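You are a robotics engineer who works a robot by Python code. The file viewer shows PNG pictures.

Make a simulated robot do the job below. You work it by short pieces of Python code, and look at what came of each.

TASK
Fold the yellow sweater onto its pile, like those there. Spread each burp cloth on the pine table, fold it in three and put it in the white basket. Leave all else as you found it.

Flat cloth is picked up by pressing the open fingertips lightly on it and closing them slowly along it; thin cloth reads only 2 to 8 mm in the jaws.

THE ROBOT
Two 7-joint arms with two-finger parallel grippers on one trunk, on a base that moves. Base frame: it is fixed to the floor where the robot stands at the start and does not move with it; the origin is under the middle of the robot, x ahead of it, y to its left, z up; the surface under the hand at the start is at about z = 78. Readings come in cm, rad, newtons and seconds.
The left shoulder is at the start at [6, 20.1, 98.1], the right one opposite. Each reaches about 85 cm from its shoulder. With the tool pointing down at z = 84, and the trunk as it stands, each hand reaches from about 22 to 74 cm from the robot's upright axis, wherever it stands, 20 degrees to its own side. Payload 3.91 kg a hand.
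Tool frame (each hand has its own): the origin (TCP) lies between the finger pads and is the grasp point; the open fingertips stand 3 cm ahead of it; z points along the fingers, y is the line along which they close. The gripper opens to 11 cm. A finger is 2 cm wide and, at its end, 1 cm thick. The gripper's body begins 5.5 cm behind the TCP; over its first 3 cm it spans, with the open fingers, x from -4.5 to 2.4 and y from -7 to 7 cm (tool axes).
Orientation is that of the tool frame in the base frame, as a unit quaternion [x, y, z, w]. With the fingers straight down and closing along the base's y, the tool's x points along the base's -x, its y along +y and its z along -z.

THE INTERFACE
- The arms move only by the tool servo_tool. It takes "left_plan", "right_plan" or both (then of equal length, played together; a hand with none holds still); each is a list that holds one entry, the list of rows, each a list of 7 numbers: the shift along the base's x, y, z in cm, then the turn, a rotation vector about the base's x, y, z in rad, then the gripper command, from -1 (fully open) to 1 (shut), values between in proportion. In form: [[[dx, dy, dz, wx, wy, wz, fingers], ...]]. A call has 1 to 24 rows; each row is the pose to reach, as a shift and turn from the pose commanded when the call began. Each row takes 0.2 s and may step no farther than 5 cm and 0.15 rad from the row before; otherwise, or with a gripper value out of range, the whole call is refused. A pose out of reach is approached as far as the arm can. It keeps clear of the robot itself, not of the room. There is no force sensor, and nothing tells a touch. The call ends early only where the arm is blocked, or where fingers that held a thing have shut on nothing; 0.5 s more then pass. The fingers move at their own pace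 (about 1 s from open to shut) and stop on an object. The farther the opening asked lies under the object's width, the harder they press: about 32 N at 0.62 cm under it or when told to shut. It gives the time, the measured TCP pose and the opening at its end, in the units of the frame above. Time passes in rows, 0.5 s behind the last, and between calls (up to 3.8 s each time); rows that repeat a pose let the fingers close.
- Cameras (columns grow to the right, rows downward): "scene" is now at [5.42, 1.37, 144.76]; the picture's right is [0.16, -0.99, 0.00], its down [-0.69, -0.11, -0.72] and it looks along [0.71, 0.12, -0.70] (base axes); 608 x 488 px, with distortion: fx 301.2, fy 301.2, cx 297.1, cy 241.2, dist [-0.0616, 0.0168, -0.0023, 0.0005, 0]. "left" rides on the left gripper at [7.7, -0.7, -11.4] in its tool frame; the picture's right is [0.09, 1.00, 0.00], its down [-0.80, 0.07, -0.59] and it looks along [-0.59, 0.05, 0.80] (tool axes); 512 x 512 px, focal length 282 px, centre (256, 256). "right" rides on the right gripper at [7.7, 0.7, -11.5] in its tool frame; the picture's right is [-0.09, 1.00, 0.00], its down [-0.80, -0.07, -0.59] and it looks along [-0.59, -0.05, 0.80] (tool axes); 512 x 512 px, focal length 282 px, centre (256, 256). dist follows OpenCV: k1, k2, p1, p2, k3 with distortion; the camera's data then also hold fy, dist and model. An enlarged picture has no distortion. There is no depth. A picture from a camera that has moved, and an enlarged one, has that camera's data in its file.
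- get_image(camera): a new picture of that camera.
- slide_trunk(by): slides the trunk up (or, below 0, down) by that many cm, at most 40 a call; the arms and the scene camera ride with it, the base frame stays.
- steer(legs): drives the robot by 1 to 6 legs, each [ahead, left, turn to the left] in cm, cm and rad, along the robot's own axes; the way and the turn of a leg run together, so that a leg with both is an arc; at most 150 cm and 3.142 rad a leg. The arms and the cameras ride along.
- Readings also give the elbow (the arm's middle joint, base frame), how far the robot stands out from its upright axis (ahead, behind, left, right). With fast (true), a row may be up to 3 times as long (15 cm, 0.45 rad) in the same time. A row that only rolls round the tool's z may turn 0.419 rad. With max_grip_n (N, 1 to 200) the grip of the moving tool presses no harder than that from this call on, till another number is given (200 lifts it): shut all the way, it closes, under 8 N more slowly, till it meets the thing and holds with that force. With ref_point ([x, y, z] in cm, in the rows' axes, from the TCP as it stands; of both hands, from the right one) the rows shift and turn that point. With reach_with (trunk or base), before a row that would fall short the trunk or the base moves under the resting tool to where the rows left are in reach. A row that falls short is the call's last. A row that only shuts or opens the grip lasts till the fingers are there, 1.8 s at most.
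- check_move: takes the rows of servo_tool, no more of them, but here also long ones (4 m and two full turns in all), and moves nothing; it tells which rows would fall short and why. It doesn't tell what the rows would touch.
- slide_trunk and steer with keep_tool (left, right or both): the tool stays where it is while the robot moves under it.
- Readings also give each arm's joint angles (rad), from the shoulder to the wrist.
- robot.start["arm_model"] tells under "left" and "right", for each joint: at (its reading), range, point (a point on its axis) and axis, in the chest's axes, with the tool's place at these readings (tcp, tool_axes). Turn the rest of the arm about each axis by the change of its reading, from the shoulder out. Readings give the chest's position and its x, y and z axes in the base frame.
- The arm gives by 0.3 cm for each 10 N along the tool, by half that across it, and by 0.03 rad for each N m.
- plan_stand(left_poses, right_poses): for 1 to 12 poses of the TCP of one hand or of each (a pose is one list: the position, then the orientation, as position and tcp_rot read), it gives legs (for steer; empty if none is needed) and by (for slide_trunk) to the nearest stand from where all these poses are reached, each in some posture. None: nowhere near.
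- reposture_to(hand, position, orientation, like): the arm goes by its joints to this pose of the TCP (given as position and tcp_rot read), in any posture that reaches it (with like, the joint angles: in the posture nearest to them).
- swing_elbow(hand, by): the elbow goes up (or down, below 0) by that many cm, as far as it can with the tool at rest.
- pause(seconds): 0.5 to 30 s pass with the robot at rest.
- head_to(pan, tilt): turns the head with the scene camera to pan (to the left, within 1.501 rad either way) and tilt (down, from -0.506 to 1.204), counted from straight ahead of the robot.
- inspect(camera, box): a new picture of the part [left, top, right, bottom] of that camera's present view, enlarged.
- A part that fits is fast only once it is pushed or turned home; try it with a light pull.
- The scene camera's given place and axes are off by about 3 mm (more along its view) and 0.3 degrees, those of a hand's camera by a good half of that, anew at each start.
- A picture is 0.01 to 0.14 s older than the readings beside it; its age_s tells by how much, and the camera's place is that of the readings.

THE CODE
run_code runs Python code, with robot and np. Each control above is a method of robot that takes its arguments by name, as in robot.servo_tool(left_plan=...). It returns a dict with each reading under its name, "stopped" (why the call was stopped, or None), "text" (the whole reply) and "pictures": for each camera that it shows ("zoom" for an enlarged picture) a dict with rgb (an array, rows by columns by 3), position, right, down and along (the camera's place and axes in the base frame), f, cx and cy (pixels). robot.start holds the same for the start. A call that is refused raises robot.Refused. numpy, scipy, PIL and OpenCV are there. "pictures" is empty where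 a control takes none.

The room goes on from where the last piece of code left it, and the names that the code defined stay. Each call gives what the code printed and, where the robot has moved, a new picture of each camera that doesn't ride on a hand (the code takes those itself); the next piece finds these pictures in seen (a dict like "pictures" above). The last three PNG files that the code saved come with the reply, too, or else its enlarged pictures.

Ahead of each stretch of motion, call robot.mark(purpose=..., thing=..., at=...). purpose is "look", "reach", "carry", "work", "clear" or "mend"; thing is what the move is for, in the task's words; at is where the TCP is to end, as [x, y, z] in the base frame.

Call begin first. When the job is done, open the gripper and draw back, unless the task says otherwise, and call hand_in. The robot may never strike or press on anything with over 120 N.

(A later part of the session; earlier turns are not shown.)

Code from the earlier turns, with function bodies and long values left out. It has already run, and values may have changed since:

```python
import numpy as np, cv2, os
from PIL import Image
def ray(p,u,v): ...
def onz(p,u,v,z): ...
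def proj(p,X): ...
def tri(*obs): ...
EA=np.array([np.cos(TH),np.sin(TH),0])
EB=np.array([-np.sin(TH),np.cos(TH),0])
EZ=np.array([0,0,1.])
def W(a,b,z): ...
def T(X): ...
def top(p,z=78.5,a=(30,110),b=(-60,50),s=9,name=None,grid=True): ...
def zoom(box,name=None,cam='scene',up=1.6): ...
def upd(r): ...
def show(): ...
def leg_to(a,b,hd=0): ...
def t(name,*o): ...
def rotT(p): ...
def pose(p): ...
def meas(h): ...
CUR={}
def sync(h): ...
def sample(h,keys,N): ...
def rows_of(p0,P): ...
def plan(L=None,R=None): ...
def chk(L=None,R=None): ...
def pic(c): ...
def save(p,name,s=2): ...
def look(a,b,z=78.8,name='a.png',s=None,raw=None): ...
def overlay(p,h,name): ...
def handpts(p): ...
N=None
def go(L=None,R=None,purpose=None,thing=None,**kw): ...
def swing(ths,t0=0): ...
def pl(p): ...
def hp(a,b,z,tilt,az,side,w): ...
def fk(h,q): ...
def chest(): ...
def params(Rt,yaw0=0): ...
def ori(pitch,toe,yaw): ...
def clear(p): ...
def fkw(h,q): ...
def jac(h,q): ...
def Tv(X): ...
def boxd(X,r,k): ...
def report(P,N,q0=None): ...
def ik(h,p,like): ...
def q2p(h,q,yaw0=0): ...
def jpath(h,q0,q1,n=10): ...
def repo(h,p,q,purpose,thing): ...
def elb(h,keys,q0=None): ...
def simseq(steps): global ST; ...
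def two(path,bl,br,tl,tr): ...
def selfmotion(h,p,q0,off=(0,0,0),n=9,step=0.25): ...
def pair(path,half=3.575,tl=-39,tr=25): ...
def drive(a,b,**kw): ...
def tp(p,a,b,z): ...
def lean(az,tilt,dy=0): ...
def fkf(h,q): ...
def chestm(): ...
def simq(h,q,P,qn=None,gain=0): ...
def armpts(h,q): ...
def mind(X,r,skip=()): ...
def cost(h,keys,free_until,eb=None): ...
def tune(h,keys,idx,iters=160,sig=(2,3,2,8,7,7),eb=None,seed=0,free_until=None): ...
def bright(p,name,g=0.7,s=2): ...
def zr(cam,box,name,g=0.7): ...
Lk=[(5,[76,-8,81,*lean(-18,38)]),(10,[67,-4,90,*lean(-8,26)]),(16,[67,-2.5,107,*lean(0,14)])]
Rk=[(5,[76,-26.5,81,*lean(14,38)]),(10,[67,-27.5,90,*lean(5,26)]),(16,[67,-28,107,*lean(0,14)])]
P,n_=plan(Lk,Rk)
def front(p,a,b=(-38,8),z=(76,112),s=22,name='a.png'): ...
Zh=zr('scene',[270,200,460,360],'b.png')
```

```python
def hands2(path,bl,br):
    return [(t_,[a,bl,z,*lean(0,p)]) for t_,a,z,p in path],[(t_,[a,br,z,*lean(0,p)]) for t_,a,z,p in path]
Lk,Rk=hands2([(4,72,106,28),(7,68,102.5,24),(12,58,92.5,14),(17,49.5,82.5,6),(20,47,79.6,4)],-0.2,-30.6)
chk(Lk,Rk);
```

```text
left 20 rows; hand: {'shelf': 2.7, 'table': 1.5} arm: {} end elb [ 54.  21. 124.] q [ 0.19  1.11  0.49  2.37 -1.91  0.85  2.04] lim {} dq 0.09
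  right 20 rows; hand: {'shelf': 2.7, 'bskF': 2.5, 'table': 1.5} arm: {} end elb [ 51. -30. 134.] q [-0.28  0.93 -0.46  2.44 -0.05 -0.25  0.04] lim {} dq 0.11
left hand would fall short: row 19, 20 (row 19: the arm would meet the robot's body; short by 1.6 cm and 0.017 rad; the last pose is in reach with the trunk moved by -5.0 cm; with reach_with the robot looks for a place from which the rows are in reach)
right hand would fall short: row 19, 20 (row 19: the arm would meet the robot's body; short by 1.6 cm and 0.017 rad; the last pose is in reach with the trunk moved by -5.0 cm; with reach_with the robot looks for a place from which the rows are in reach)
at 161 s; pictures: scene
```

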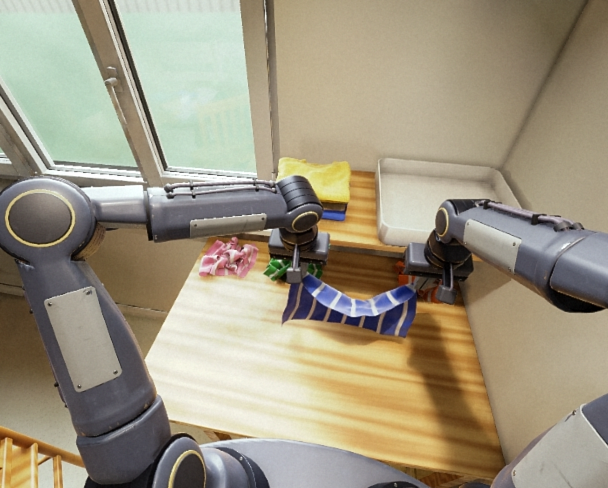

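```python
Lk,Rk=hands2([(4,72.3,106,28),(7,69,102.5,23),(12,59.5,92.5,10),(17,51,82.5,-2),(20,48.3,79.6,-5)],-0.2,-30.6)
def ok(L=None,R=None):
    P,n_=plan(L,R); idx=np.unique(np.linspace(0,n_-1,min(n_,24)).round().astype(int))
    r=robot.check_move(**{h+'_plan':[rows_of(CUR[h],P[h][idx])] for h in P})
    if 'every row is in reach' not in r['text']: print(r['text']); report(P,n_); raise RuntimeError('short')
def do(L=None,R=None,*a,**kw): ok(L,R); return go(L,R,*a,**kw)
do(Lk,Rk,'work','blue burp cloth'); Za=look((42,82),(-40,10),78.2,name='a.png',raw='b.png')
```

```text
left 20 rows; hand: {'shelf': 2.5, 'table': 1.5} arm: {} end elb [ 54.  22. 125.] q [ 0.23  1.08  0.51  2.22 -1.54  0.79  1.64] lim {} dq 0.08
  right 20 rows; hand: {'shelf': 2.5, 'bskF': 2.2, 'table': 1.5} arm: {} end elb [ 50. -30. 134.] q [-0.28  0.91 -0.46  2.29  0.04  0.08 -0.05] lim {} dq 0.11
  left at [48.22 -0.28 79.68 -0.15 -5.22 -0.04  0.21] err [-0.08 -0.08  0.08 -0.15 -0.22 -0.04] elb [ 54.  22. 124.]
  right at [ 48.2  -30.63  79.6   -0.02  -5.35  -0.15   0.17] err [-0.1  -0.03  0.   -0.02 -0.35 -0.15] elb [ 50. -30. 134.]
at 166 s; pictures: scene, b.png, a.png
```

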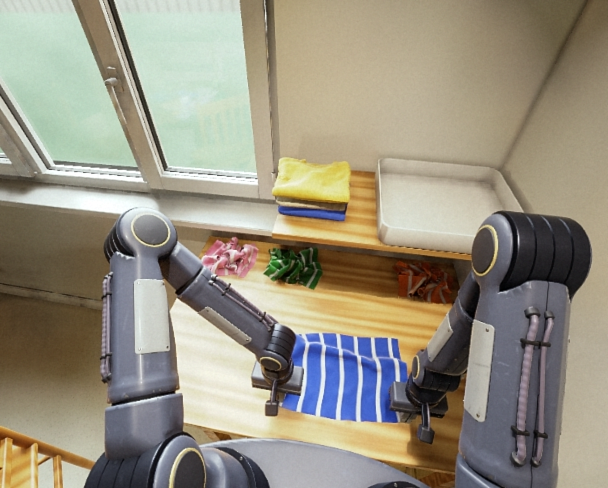

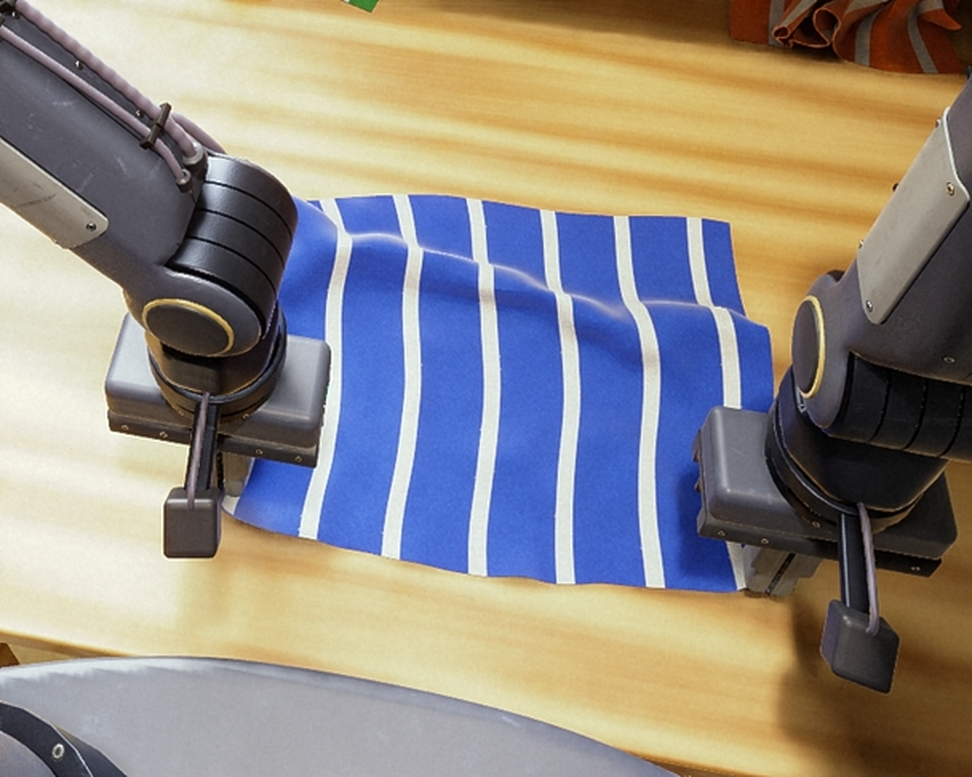

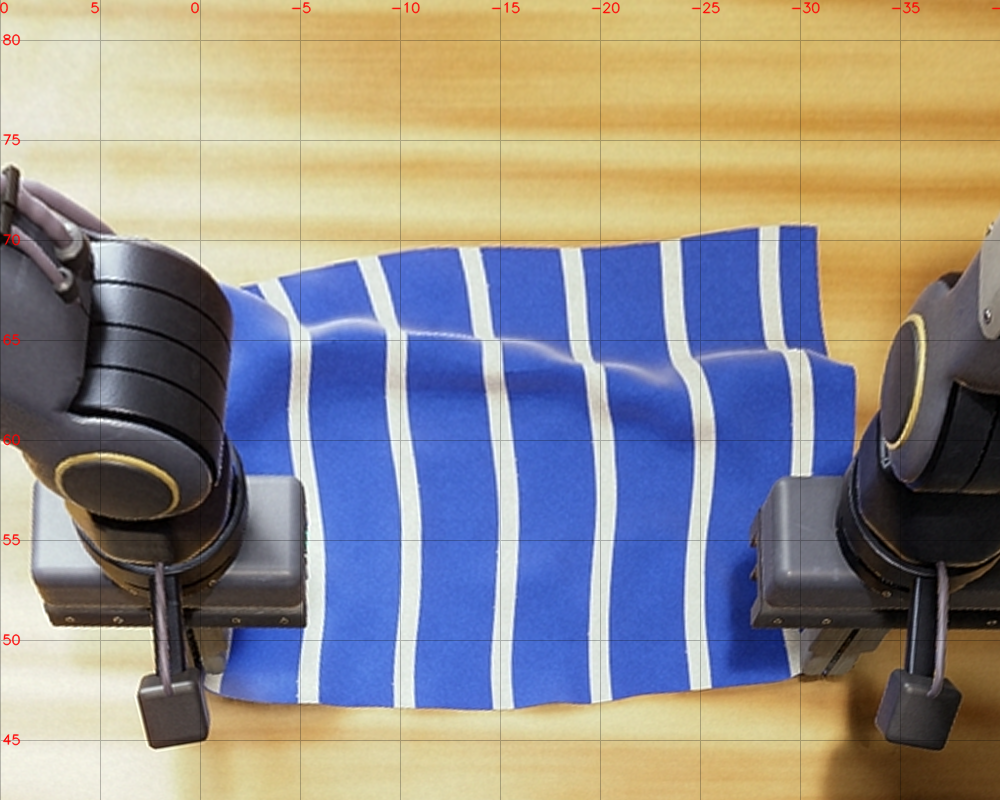

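```python
robot.mark(purpose='work',thing='blue burp cloth',at=pose(CUR['left'])[0].round(1).tolist())
drive(11.5,-10,keep_tool='both')
Lk,Rk=hands2([(6,43.6,79.3,0)],0.1,-31.0); do(Lk,Rk,'work','blue burp cloth'); Za=look((39,79),(-40,10),78.2,name='a.png',raw='b.png')
```

```text
left T [48.34 -0.38 82.64] w 0.21 elbow [ 46.69  22.92 123.7 ] q [0.276, 1.103, 0.564, 2.004, -1.368, 0.866, 1.365]
right T [ 48.37 -30.72  82.62] w 0.17 elbow [ 43.62 -30.43 133.7 ] q [-0.271, 0.93, -0.45, 2.051, 0.014, 0.297, -0.024]
robot [11.52 -9.88] 0.002 out [43.0, 29.0, 41.0, 29.0] trunk [-56.6, 2.4] stopped None t 168.1
  left 6 rows; hand: {'table': 1.3} arm: {} end elb [ 47.  22. 125.] q [ 0.24  1.08  0.5   2.21 -1.65  0.79  1.71] lim {} dq 0.07
  right 6 rows; hand: {'table': 1.3} arm: {} end elb [ 43. -31. 134.] q [-0.26  0.91 -0.45  2.26  0.01  0.01 -0.04] lim {} dq 0.06
  left at [43.58  0.06 79.31 -0.05 -0.02 -0.11  0.21] err [-0.02 -0.04  0.01 -0.05 -0.02 -0.11] elb [ 47.  22. 125.]
  right at [ 43.65 -31.03  79.32   0.08   0.13   0.1    0.17] err [ 0.05 -0.03  0.02  0.08  0.13  0.1 ] elb [ 43. -31. 134.]
at 170 s; pictures: scene, b.png, a.png
```

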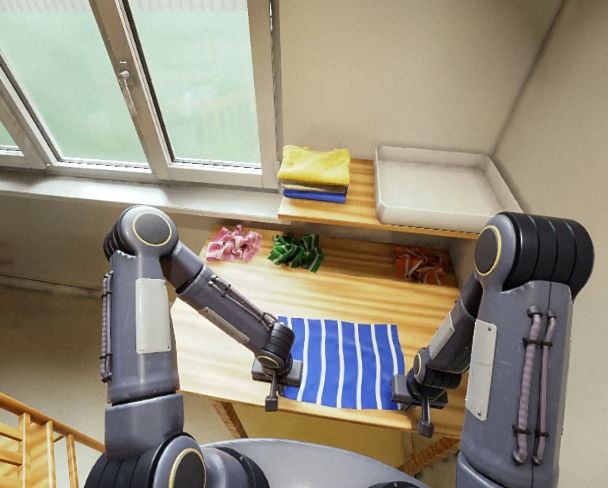

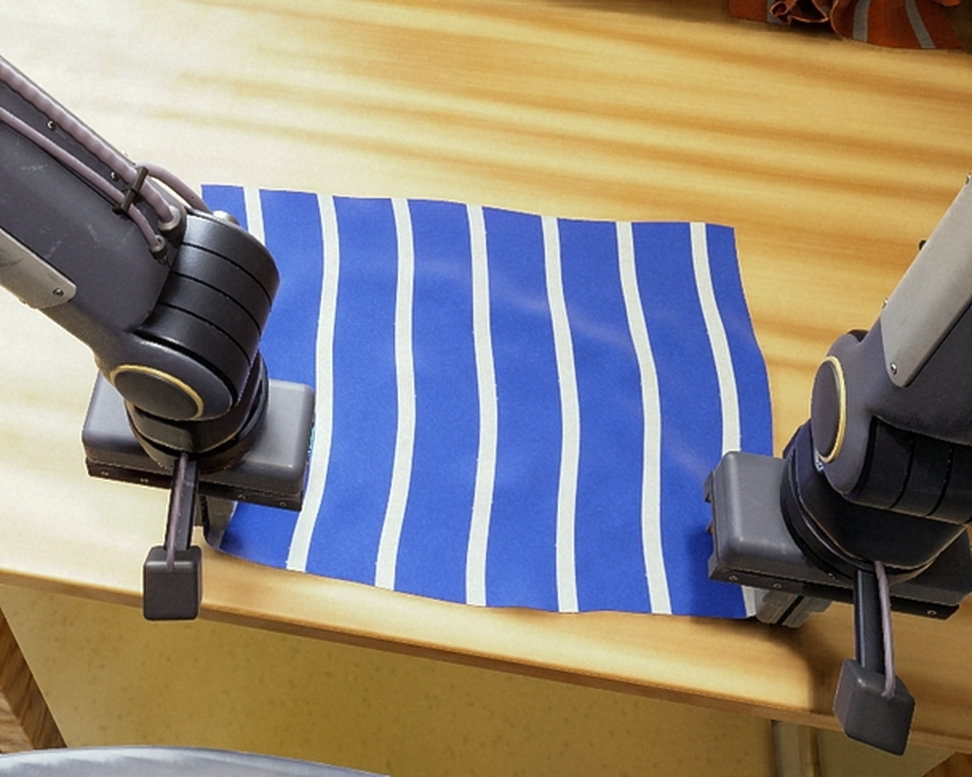

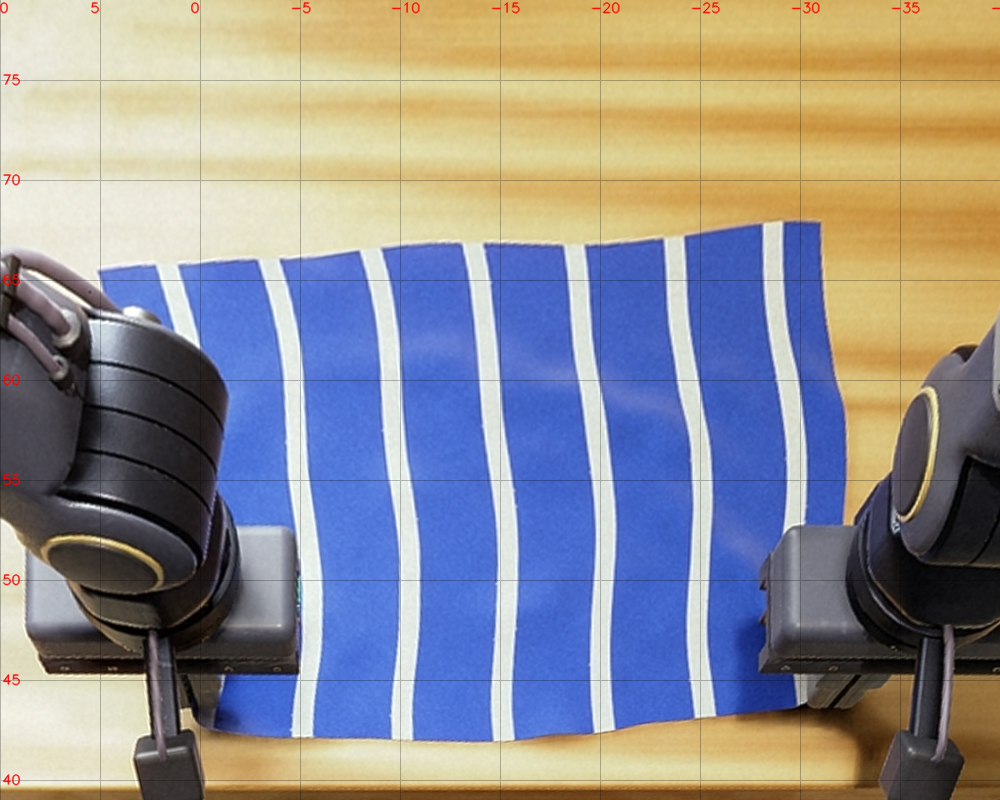

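```python
Lk=[(1,[43.6,0.2,78.9,N,N,N,0]),(3,[43.6,0.8,79.0,N,N,N,2.4]),(5,[43.6,3.6,79.4,N,N,N,2.4]),(8,[47,4,85,0,2,0,3.4]),(17,[65.5,-26,83,-4,10,0])]
Rk=[(1,[43.6,-31.1,78.9,N,N,N,0]),(3,[43.6,-31.6,79.0,N,N,N,2.4]),(5,[43.6,-33.6,79.4,N,N,N,2.4]),(9,[44.5,-33,83,3,0,3.5,3.4]),(17,[44.5,-33,83])]
do(Lk,Rk,'reach','blue burp cloth'); Za=look((39,79),(-40,10),78.2,name='a.png'); top(pic('left'),78.2,(55,75),(-38,-18),40,'b.png'); top(pic('right'),78.2,(38,58),(-42,-22),40,'c.png');
```

```text
left 19 rows; hand: {'table': 0.9} arm: {} end elb [ 50.   0. 118.] q [-0.33  1.51  0.65  1.   -1.26  1.12  1.15] lim {} dq 0.16
  right 19 rows; hand: {'table': 0.9} arm: {} end elb [ 40. -36. 137.] q [-0.15  0.72 -0.42  2.26 -0.08  0.16 -0.14] lim {} dq 0.05
  hands apart 4.7 arms 4.7
  left at [ 65.49 -26.07  82.95  -3.58   9.94   0.21   3.43] err [-0.01 -0.07 -0.05  0.42 -0.06  0.21] elb [ 50.   0. 118.]
  right at [ 44.55 -32.96  83.03   2.76   0.17   3.33   3.25] err [ 0.05  0.04  0.03 -0.24  0.17 -0.17] elb [ 39. -36. 137.]
at 175 s; pictures: scene, a.png, b.png, c.png
```

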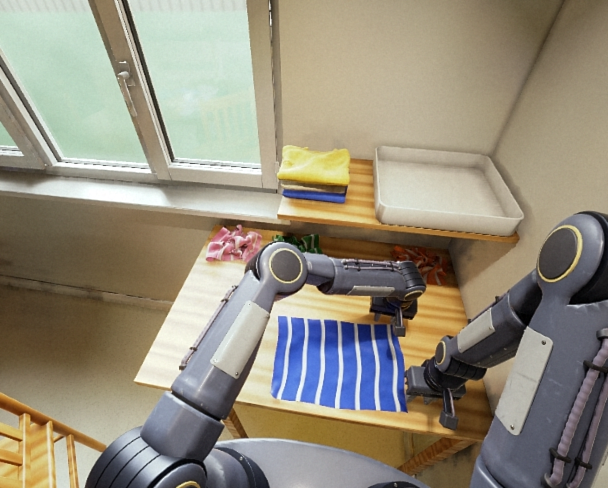

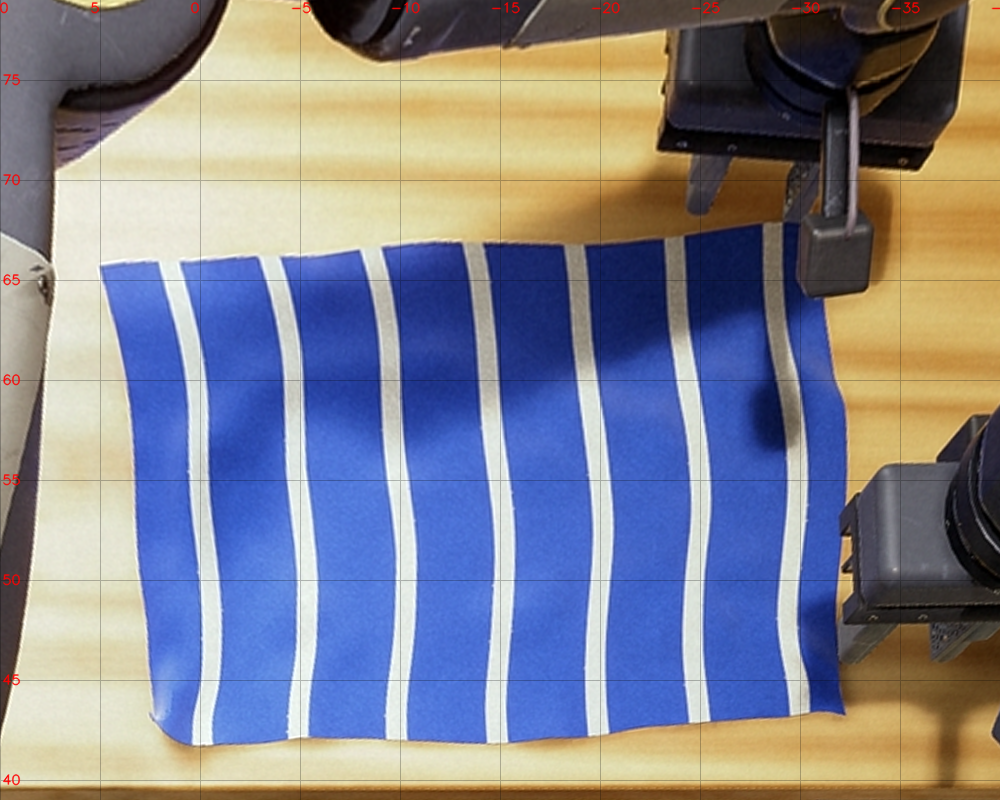

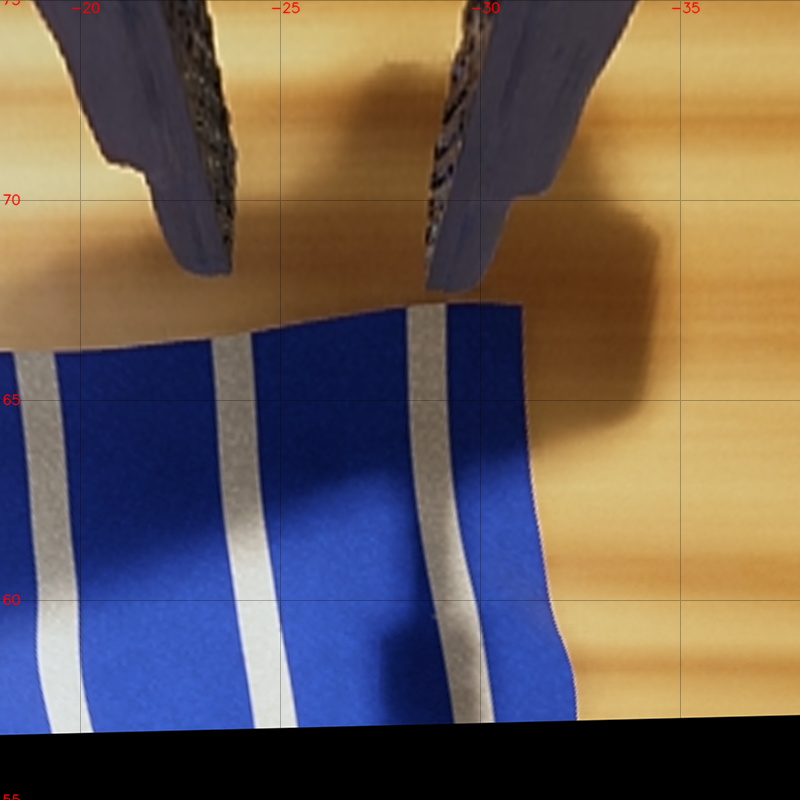

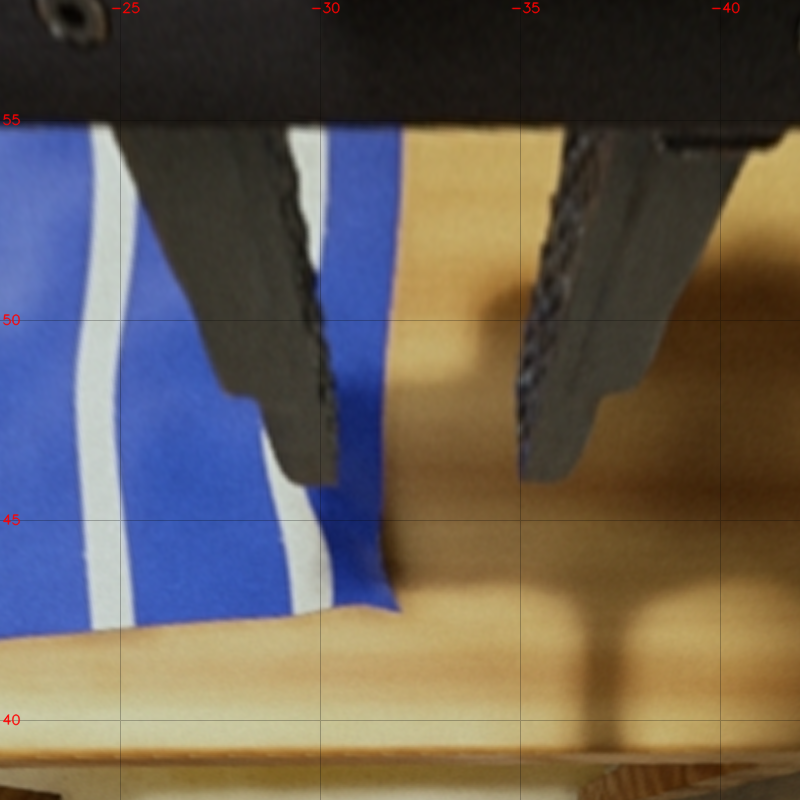

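```python
def pinch(a,b,yaw,la,lb,z,dirb,t0,w=3.4,shift=1.5,da=0):
    """come down at (a,b); close with the inner finger (on the dirb side) nearly still"""
    return [(t0,[a,b,z+1.6,yaw,la,lb,w]),(t0+2,[a,b,z,N,N,N,w]),(t0+3,[a,b,z,N,N,N,w]),(t0+8,[a+da,b+dirb*shift,z,N,N,N,0]),(t0+10,[N,N,N,N,N,N,0])]
Lk=pinch(65.6,-30.3,3,8,3.5,78.15,1,4); Rk=pinch(44.6,-30.8,3,0,3.5,78.02,1,4)
do(Lk,Rk,'reach','blue burp cloth'); zr('right',[170,120,350,300],'a.png'); zr('left',[170,120,350,300],'b.png');
```

```text
left 14 rows; hand: {'table': -0.1} arm: {} end elb [ 48.  -5. 113.] q [-0.43  1.71  0.64  0.7  -1.23  1.19  1.17] lim {} dq 0.12
  right 14 rows; hand: {'table': -0.1} arm: {} end elb [ 44. -33. 133.] q [-0.18  0.94 -0.36  2.22 -0.02  0.01 -0.07] lim {} dq 0.04
  hands apart 2.9 arms 2.9
  left at [ 65.61 -29.01  78.3    3.16   8.25   3.3    0.42] err [ 0.01 -0.21  0.15  0.16  0.25 -0.2 ] elb [ 48.  -5. 113.]
  right at [ 44.6  -29.38  78.15   3.1   -0.28   3.49   0.24] err [-0.   -0.08  0.13  0.1  -0.28 -0.01] elb [ 44. -33. 133.]
at 178 s; pictures: scene, a.png, b.png
```

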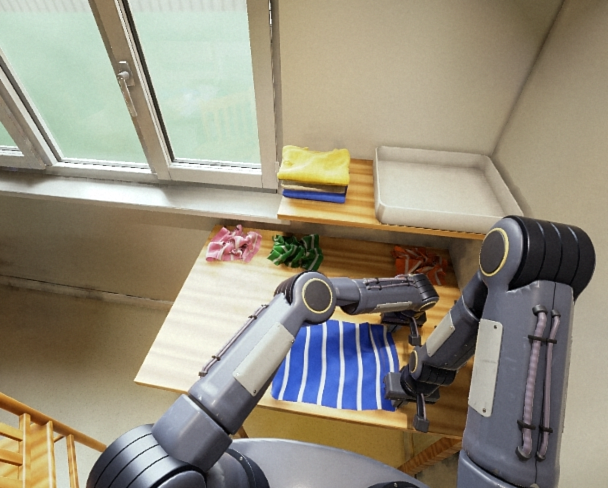

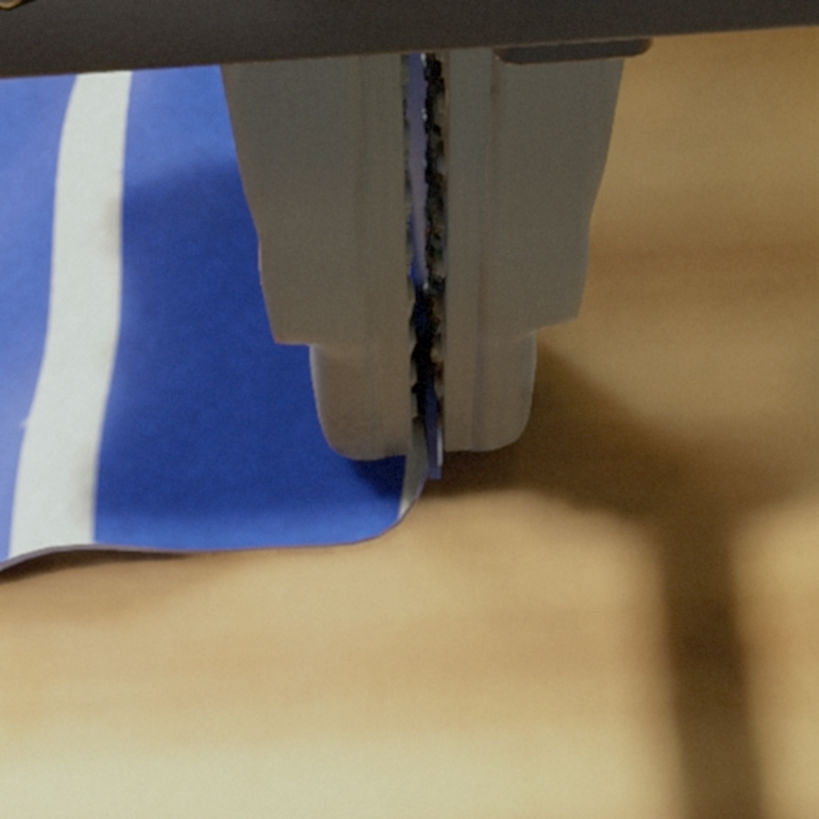

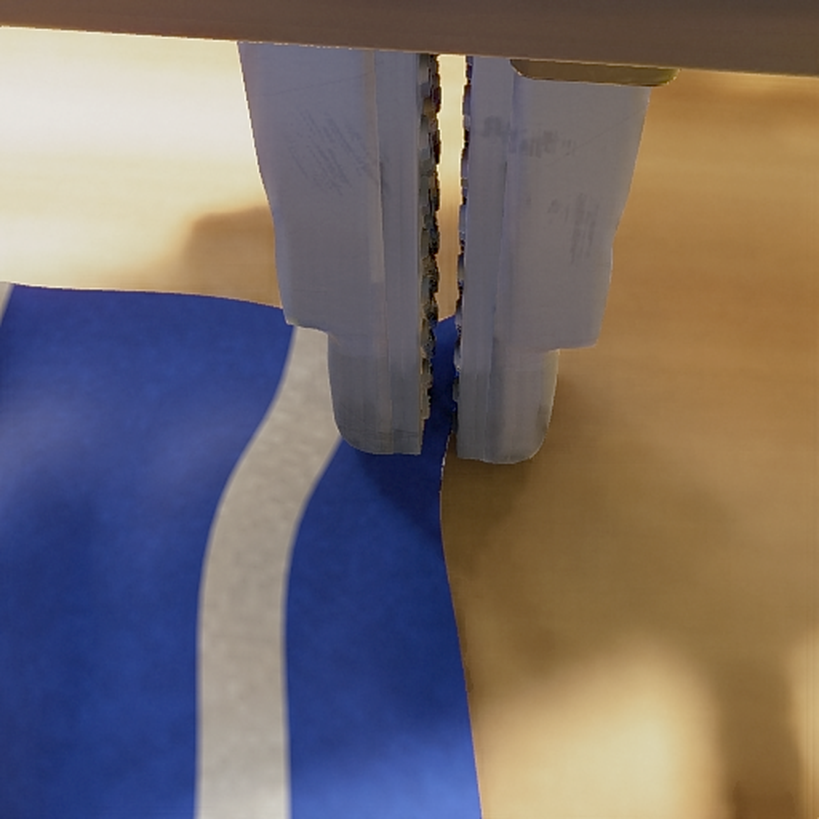

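```python
do([(2,[65.6,-29,79.0,3,8,2,2.0]),(4,[65.5,-28.8,79.0,3,8,0.8,3.6])],None,'mend','blue burp cloth'); top(pic('left'),78.2,(55,75),(-38,-18),40,'b.png');
```

```text
left 4 rows; hand: {'table': 0.4} arm: {} end elb [ 49.  -4. 114.] q [-0.4   1.66  0.63  0.78 -1.21  1.14  1.19] lim {} dq 0.02
  hands apart 3.3 arms 3.3
  left at [ 65.59 -28.77  78.96   3.38   7.97   1.04   3.6 ] err [ 0.09  0.03 -0.04  0.38 -0.03  0.24] elb [ 49.  -4. 114.]
at 180 s; pictures: scene, b.png
```

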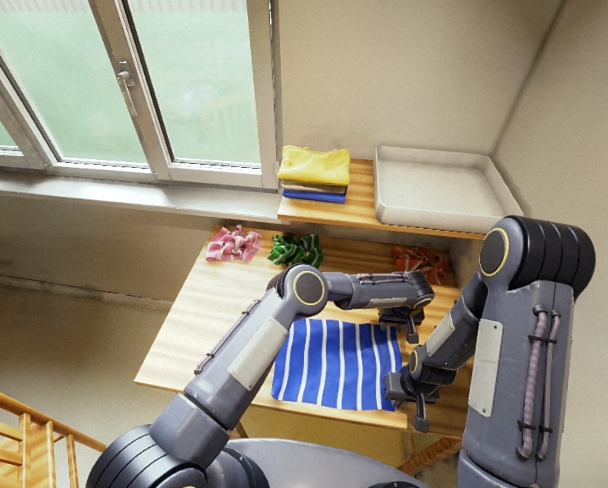

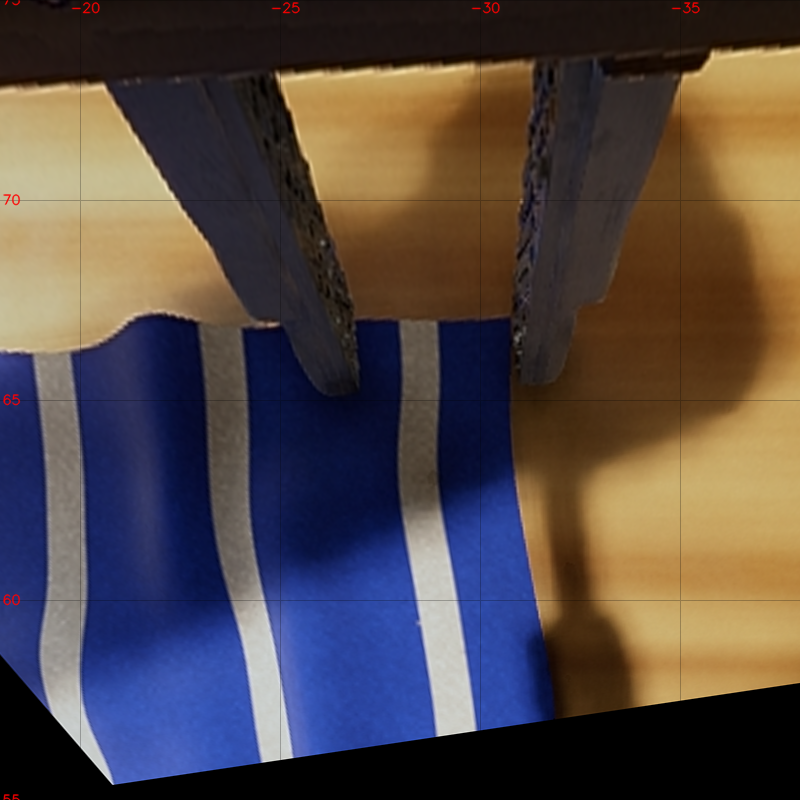

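```python
do([(2,[65.4,-29.7,78.7,3,7,0.6,3.6]),(4,[65.4,-29.7,78.08]),(5,[N,N,N,N,N,N,3.6]),(11,[65.4,-28.6,78.08,N,N,N,0]),(13,[N,N,N,N,N,N,0])],None,'mend','blue burp cloth'); zr('left',[170,120,350,300],'b.png');
```

```text
left 13 rows; hand: {'table': -0.1} arm: {} end elb [ 49.  -3. 113.] q [-0.39  1.68  0.64  0.77 -1.21  1.14  1.17] lim {} dq 0.03
  hands apart 3.2 arms 3.2
  left at [ 65.4  -28.7   78.26   3.14   7.01   0.67   0.24] err [-0.   -0.1   0.18  0.14  0.01  0.07] elb [ 49.  -3. 114.]
at 183 s; pictures: scene, b.png
```

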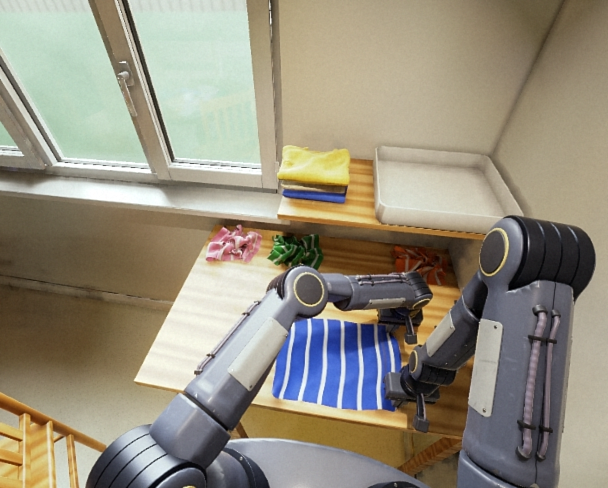

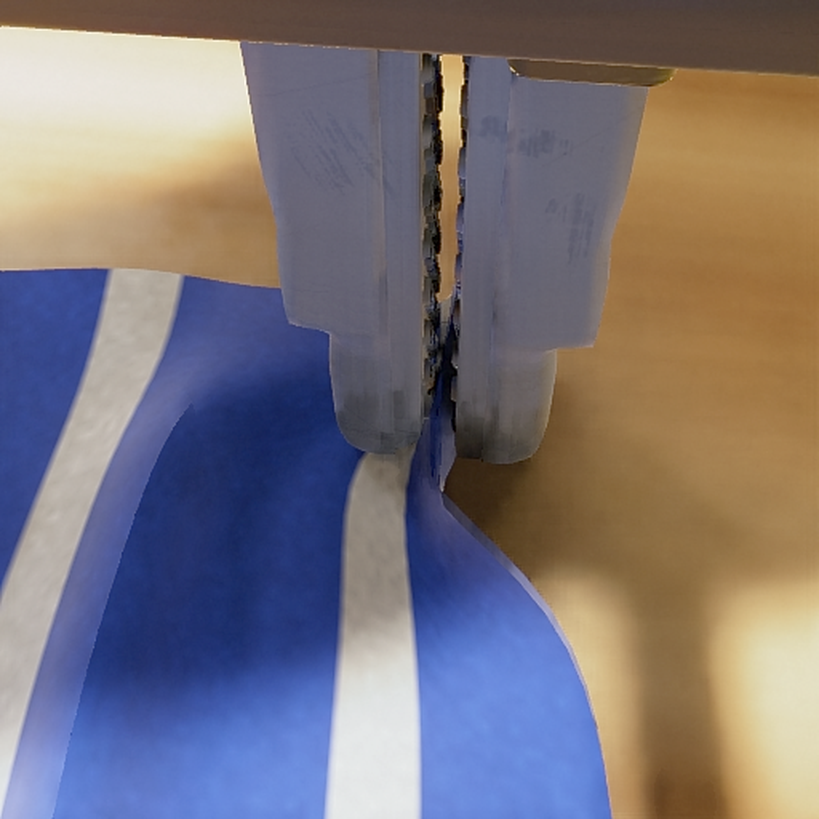

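```python
def arc(h,a1,b1,z1,yaw,la,lb1,n=14,H=7.0):
    a0,b0,z0=CUR[h][:3]; lb0=CUR[h][5]; K=[]
    for u,s,hh in((0.2,0.10,0.5),(0.4,0.33,0.92),(0.6,0.62,0.95),(0.8,0.88,0.55),(1,1,0)):
        K.append((u*n,[a0+(a1-a0)*s,b0+(b1-b0)*s,z0+(z1-z0)*s+H*hh,yaw,la,lb0+(lb1-lb0)*u,0]))
    return K
Lk=arc('left',64.6,-11.3,79.3,3,10,-18); Rk=arc('right',43.7,-12.8,79.3,3,0,-18)
do(Lk,Rk,'work','blue burp cloth'); Za=look((39,79),(-40,10),78.5,name='a.png'); top(pic('left'),78.5,(52,72),(-24,0),40,'b.png'); top(pic('right'),78.5,(36,56),(-24,0),40,'c.png');
```

```text
left 14 rows; hand: {'table': 0.8} arm: {} end elb [ 49.  19. 119.] q [ 0.21  1.29  0.62  1.55 -1.37  0.62  1.21] lim {} dq 0.1
  right 14 rows; hand: {'table': 1.0} arm: {} end elb [ 31.  -5. 130.] q [-1.15  1.33 -0.56  1.91  0.25  0.51  0.54] lim {} dq 0.12
  hands apart 2.6 arms 2.6
  left at [ 64.63 -11.3   79.33   3.07  10.16 -18.03   0.24] err [ 0.03 -0.    0.03  0.07  0.16 -0.03] elb [ 49.  20. 118.]
  right at [ 43.71 -12.78  79.27   2.74   0.16 -17.75   0.24] err [ 0.01  0.02 -0.03 -0.26  0.16  0.25] elb [ 31.  -5. 130.]
at 187 s; pictures: scene, a.png, b.png, c.png
```

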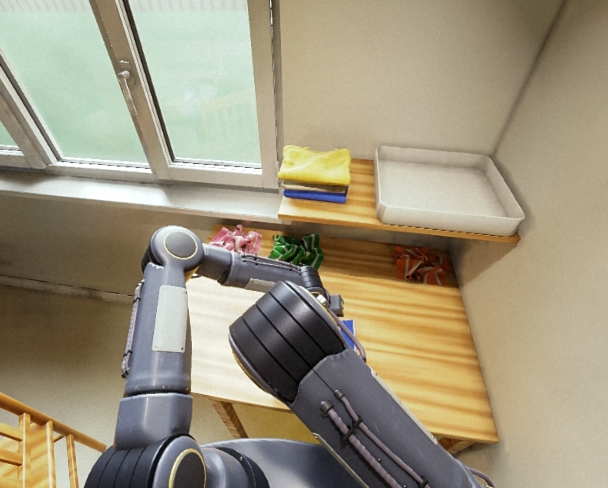

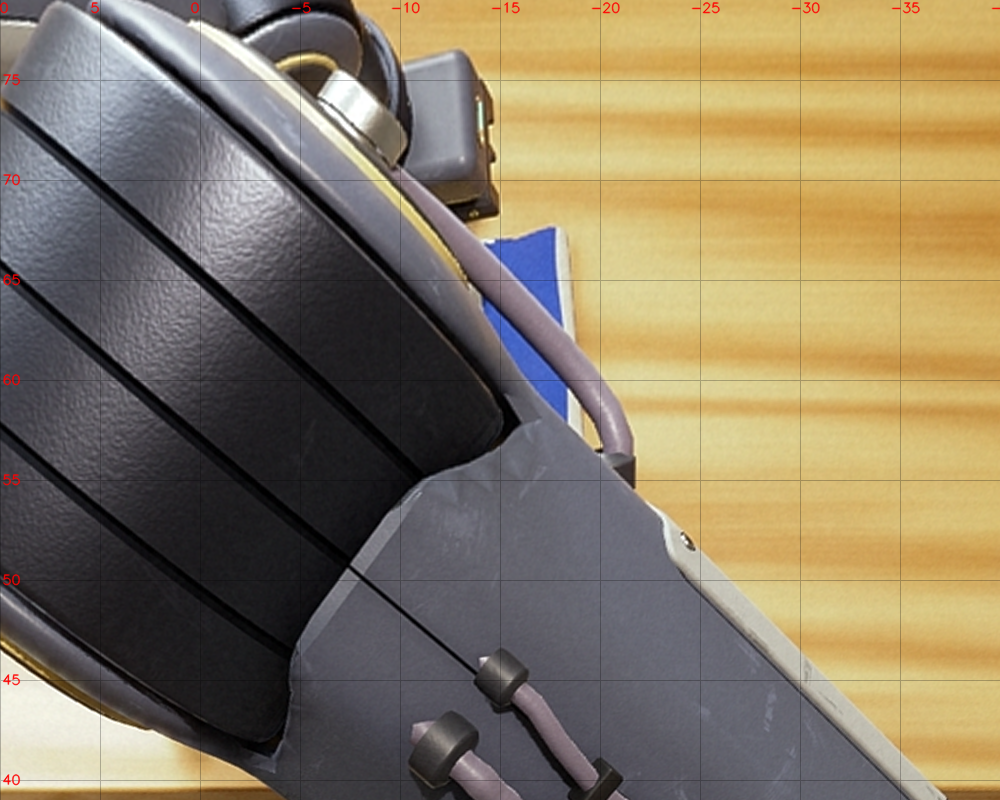

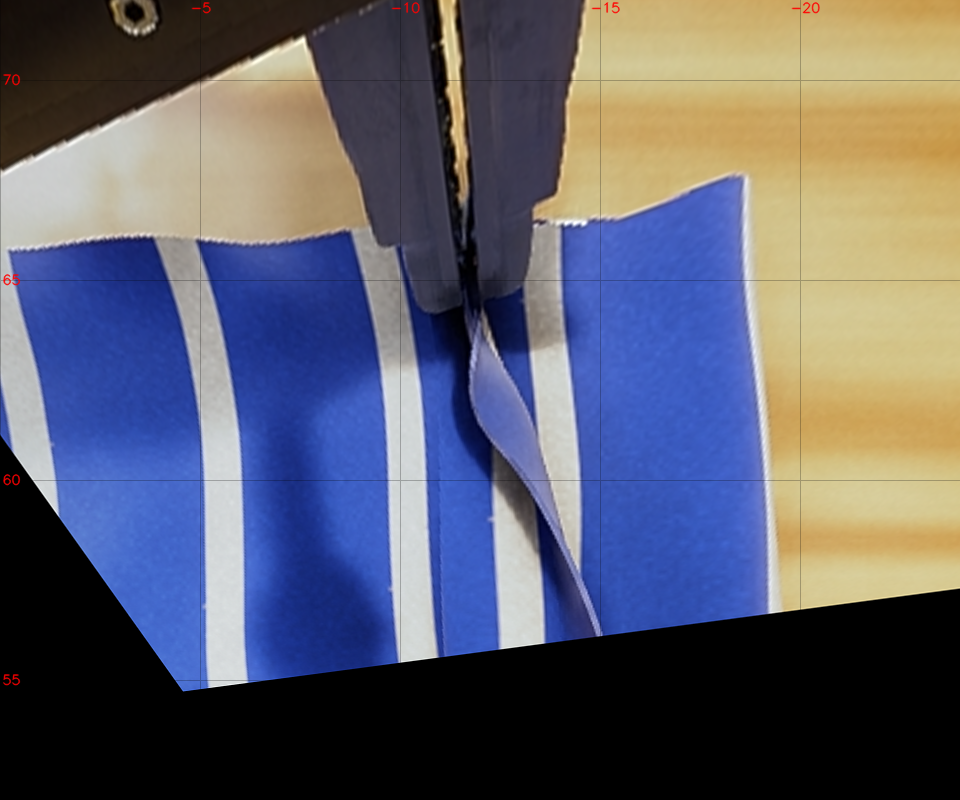

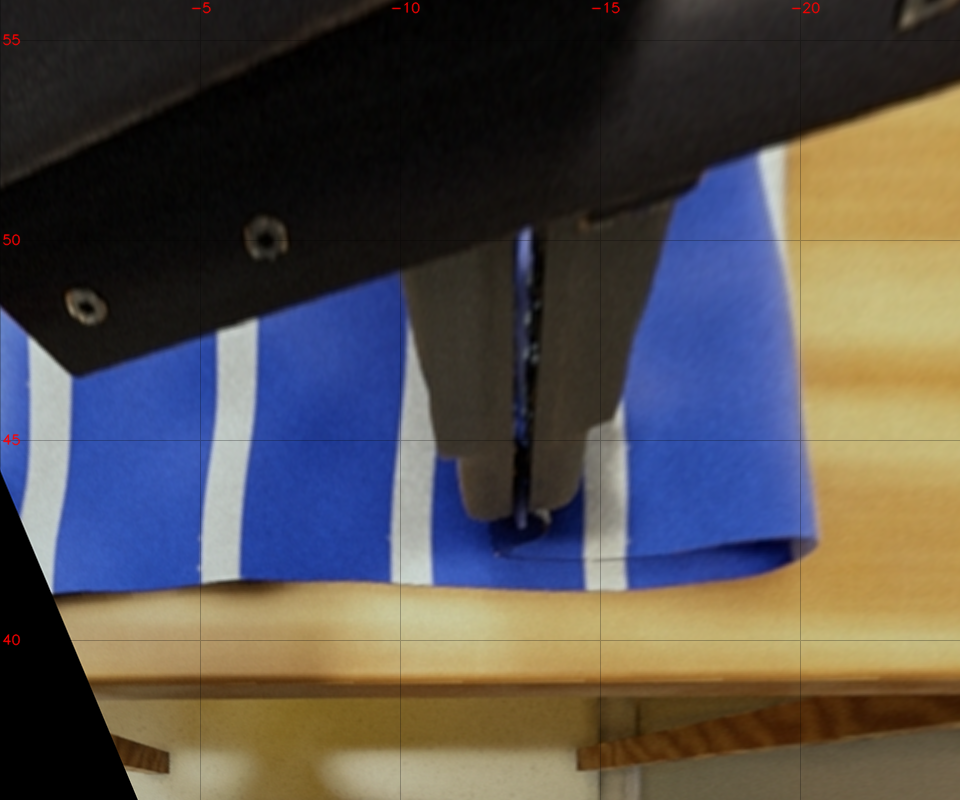

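```python
zr('left',[80,0,400,320],'a.png'); zr('right',[100,40,400,340],'b.png');
```

```text
at 187 s; pictures: a.png, b.png
```

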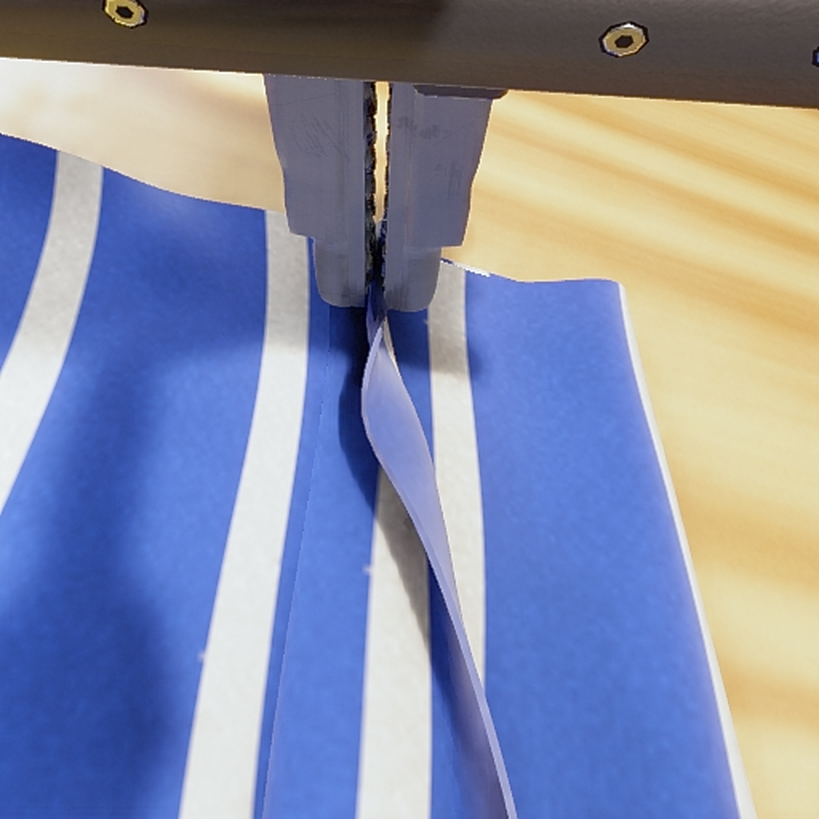

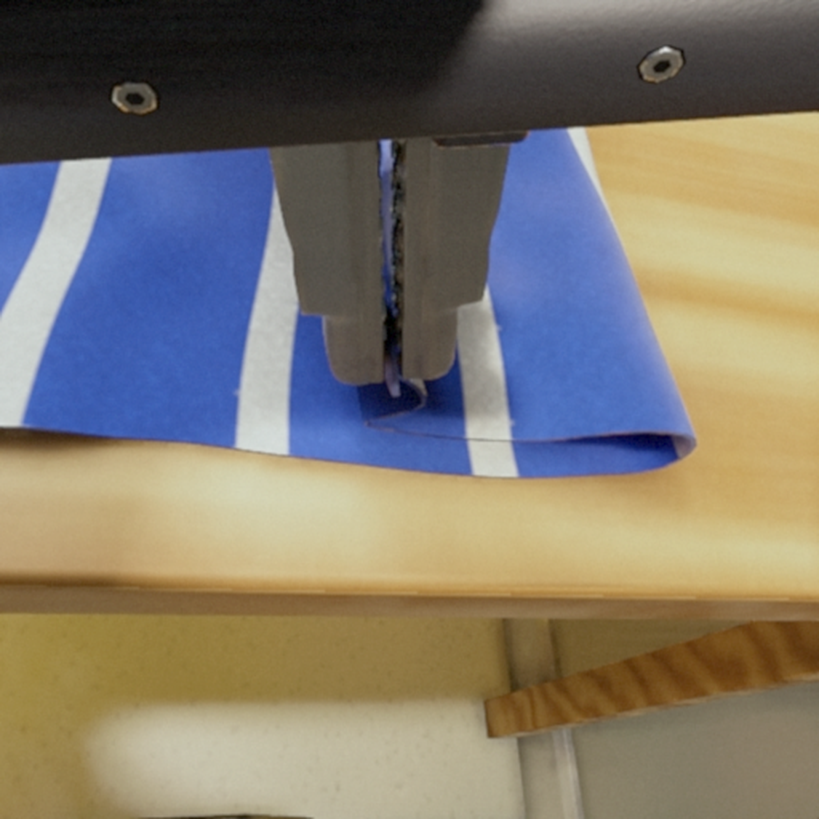

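```python
do([(2,[64.6,-10.3,80.2]),(6,[64.6,-8.2,79.3])],[(2,[43.6,-12,80.2]),(6,[43.3,-10.2,79.3])],'work','blue burp cloth'); zr('left',[80,0,400,320],'a.png'); top(pic('left'),78.5,(52,72),(-24,0),40,'b.png'); top(pic('right'),78.5,(36,56),(-24,0),40,'c.png');
```

```text
left 6 rows; hand: {'table': 0.8} arm: {} end elb [ 49.  22. 118.] q [ 0.29  1.27  0.64  1.59 -1.38  0.63  1.16] lim {} dq 0.01
  right 6 rows; hand: {'table': 1.0} arm: {} end elb [ 30.  -4. 130.] q [-1.19  1.34 -0.55  1.86  0.25  0.56  0.58] lim {} dq 0.02
  hands apart 2.7 arms 2.7
  left at [ 64.61  -8.18  79.28   3.07  10.03 -18.13   0.24] err [ 0.01  0.02 -0.02  0.07  0.03 -0.13] elb [ 49.  22. 119.]
  right at [ 43.36 -10.17  79.21   2.74   0.16 -17.75   0.24] err [ 0.06  0.03 -0.09 -0.26  0.16  0.25] elb [ 30.  -4. 130.]
at 189 s; pictures: scene, a.png, b.png, c.png
```

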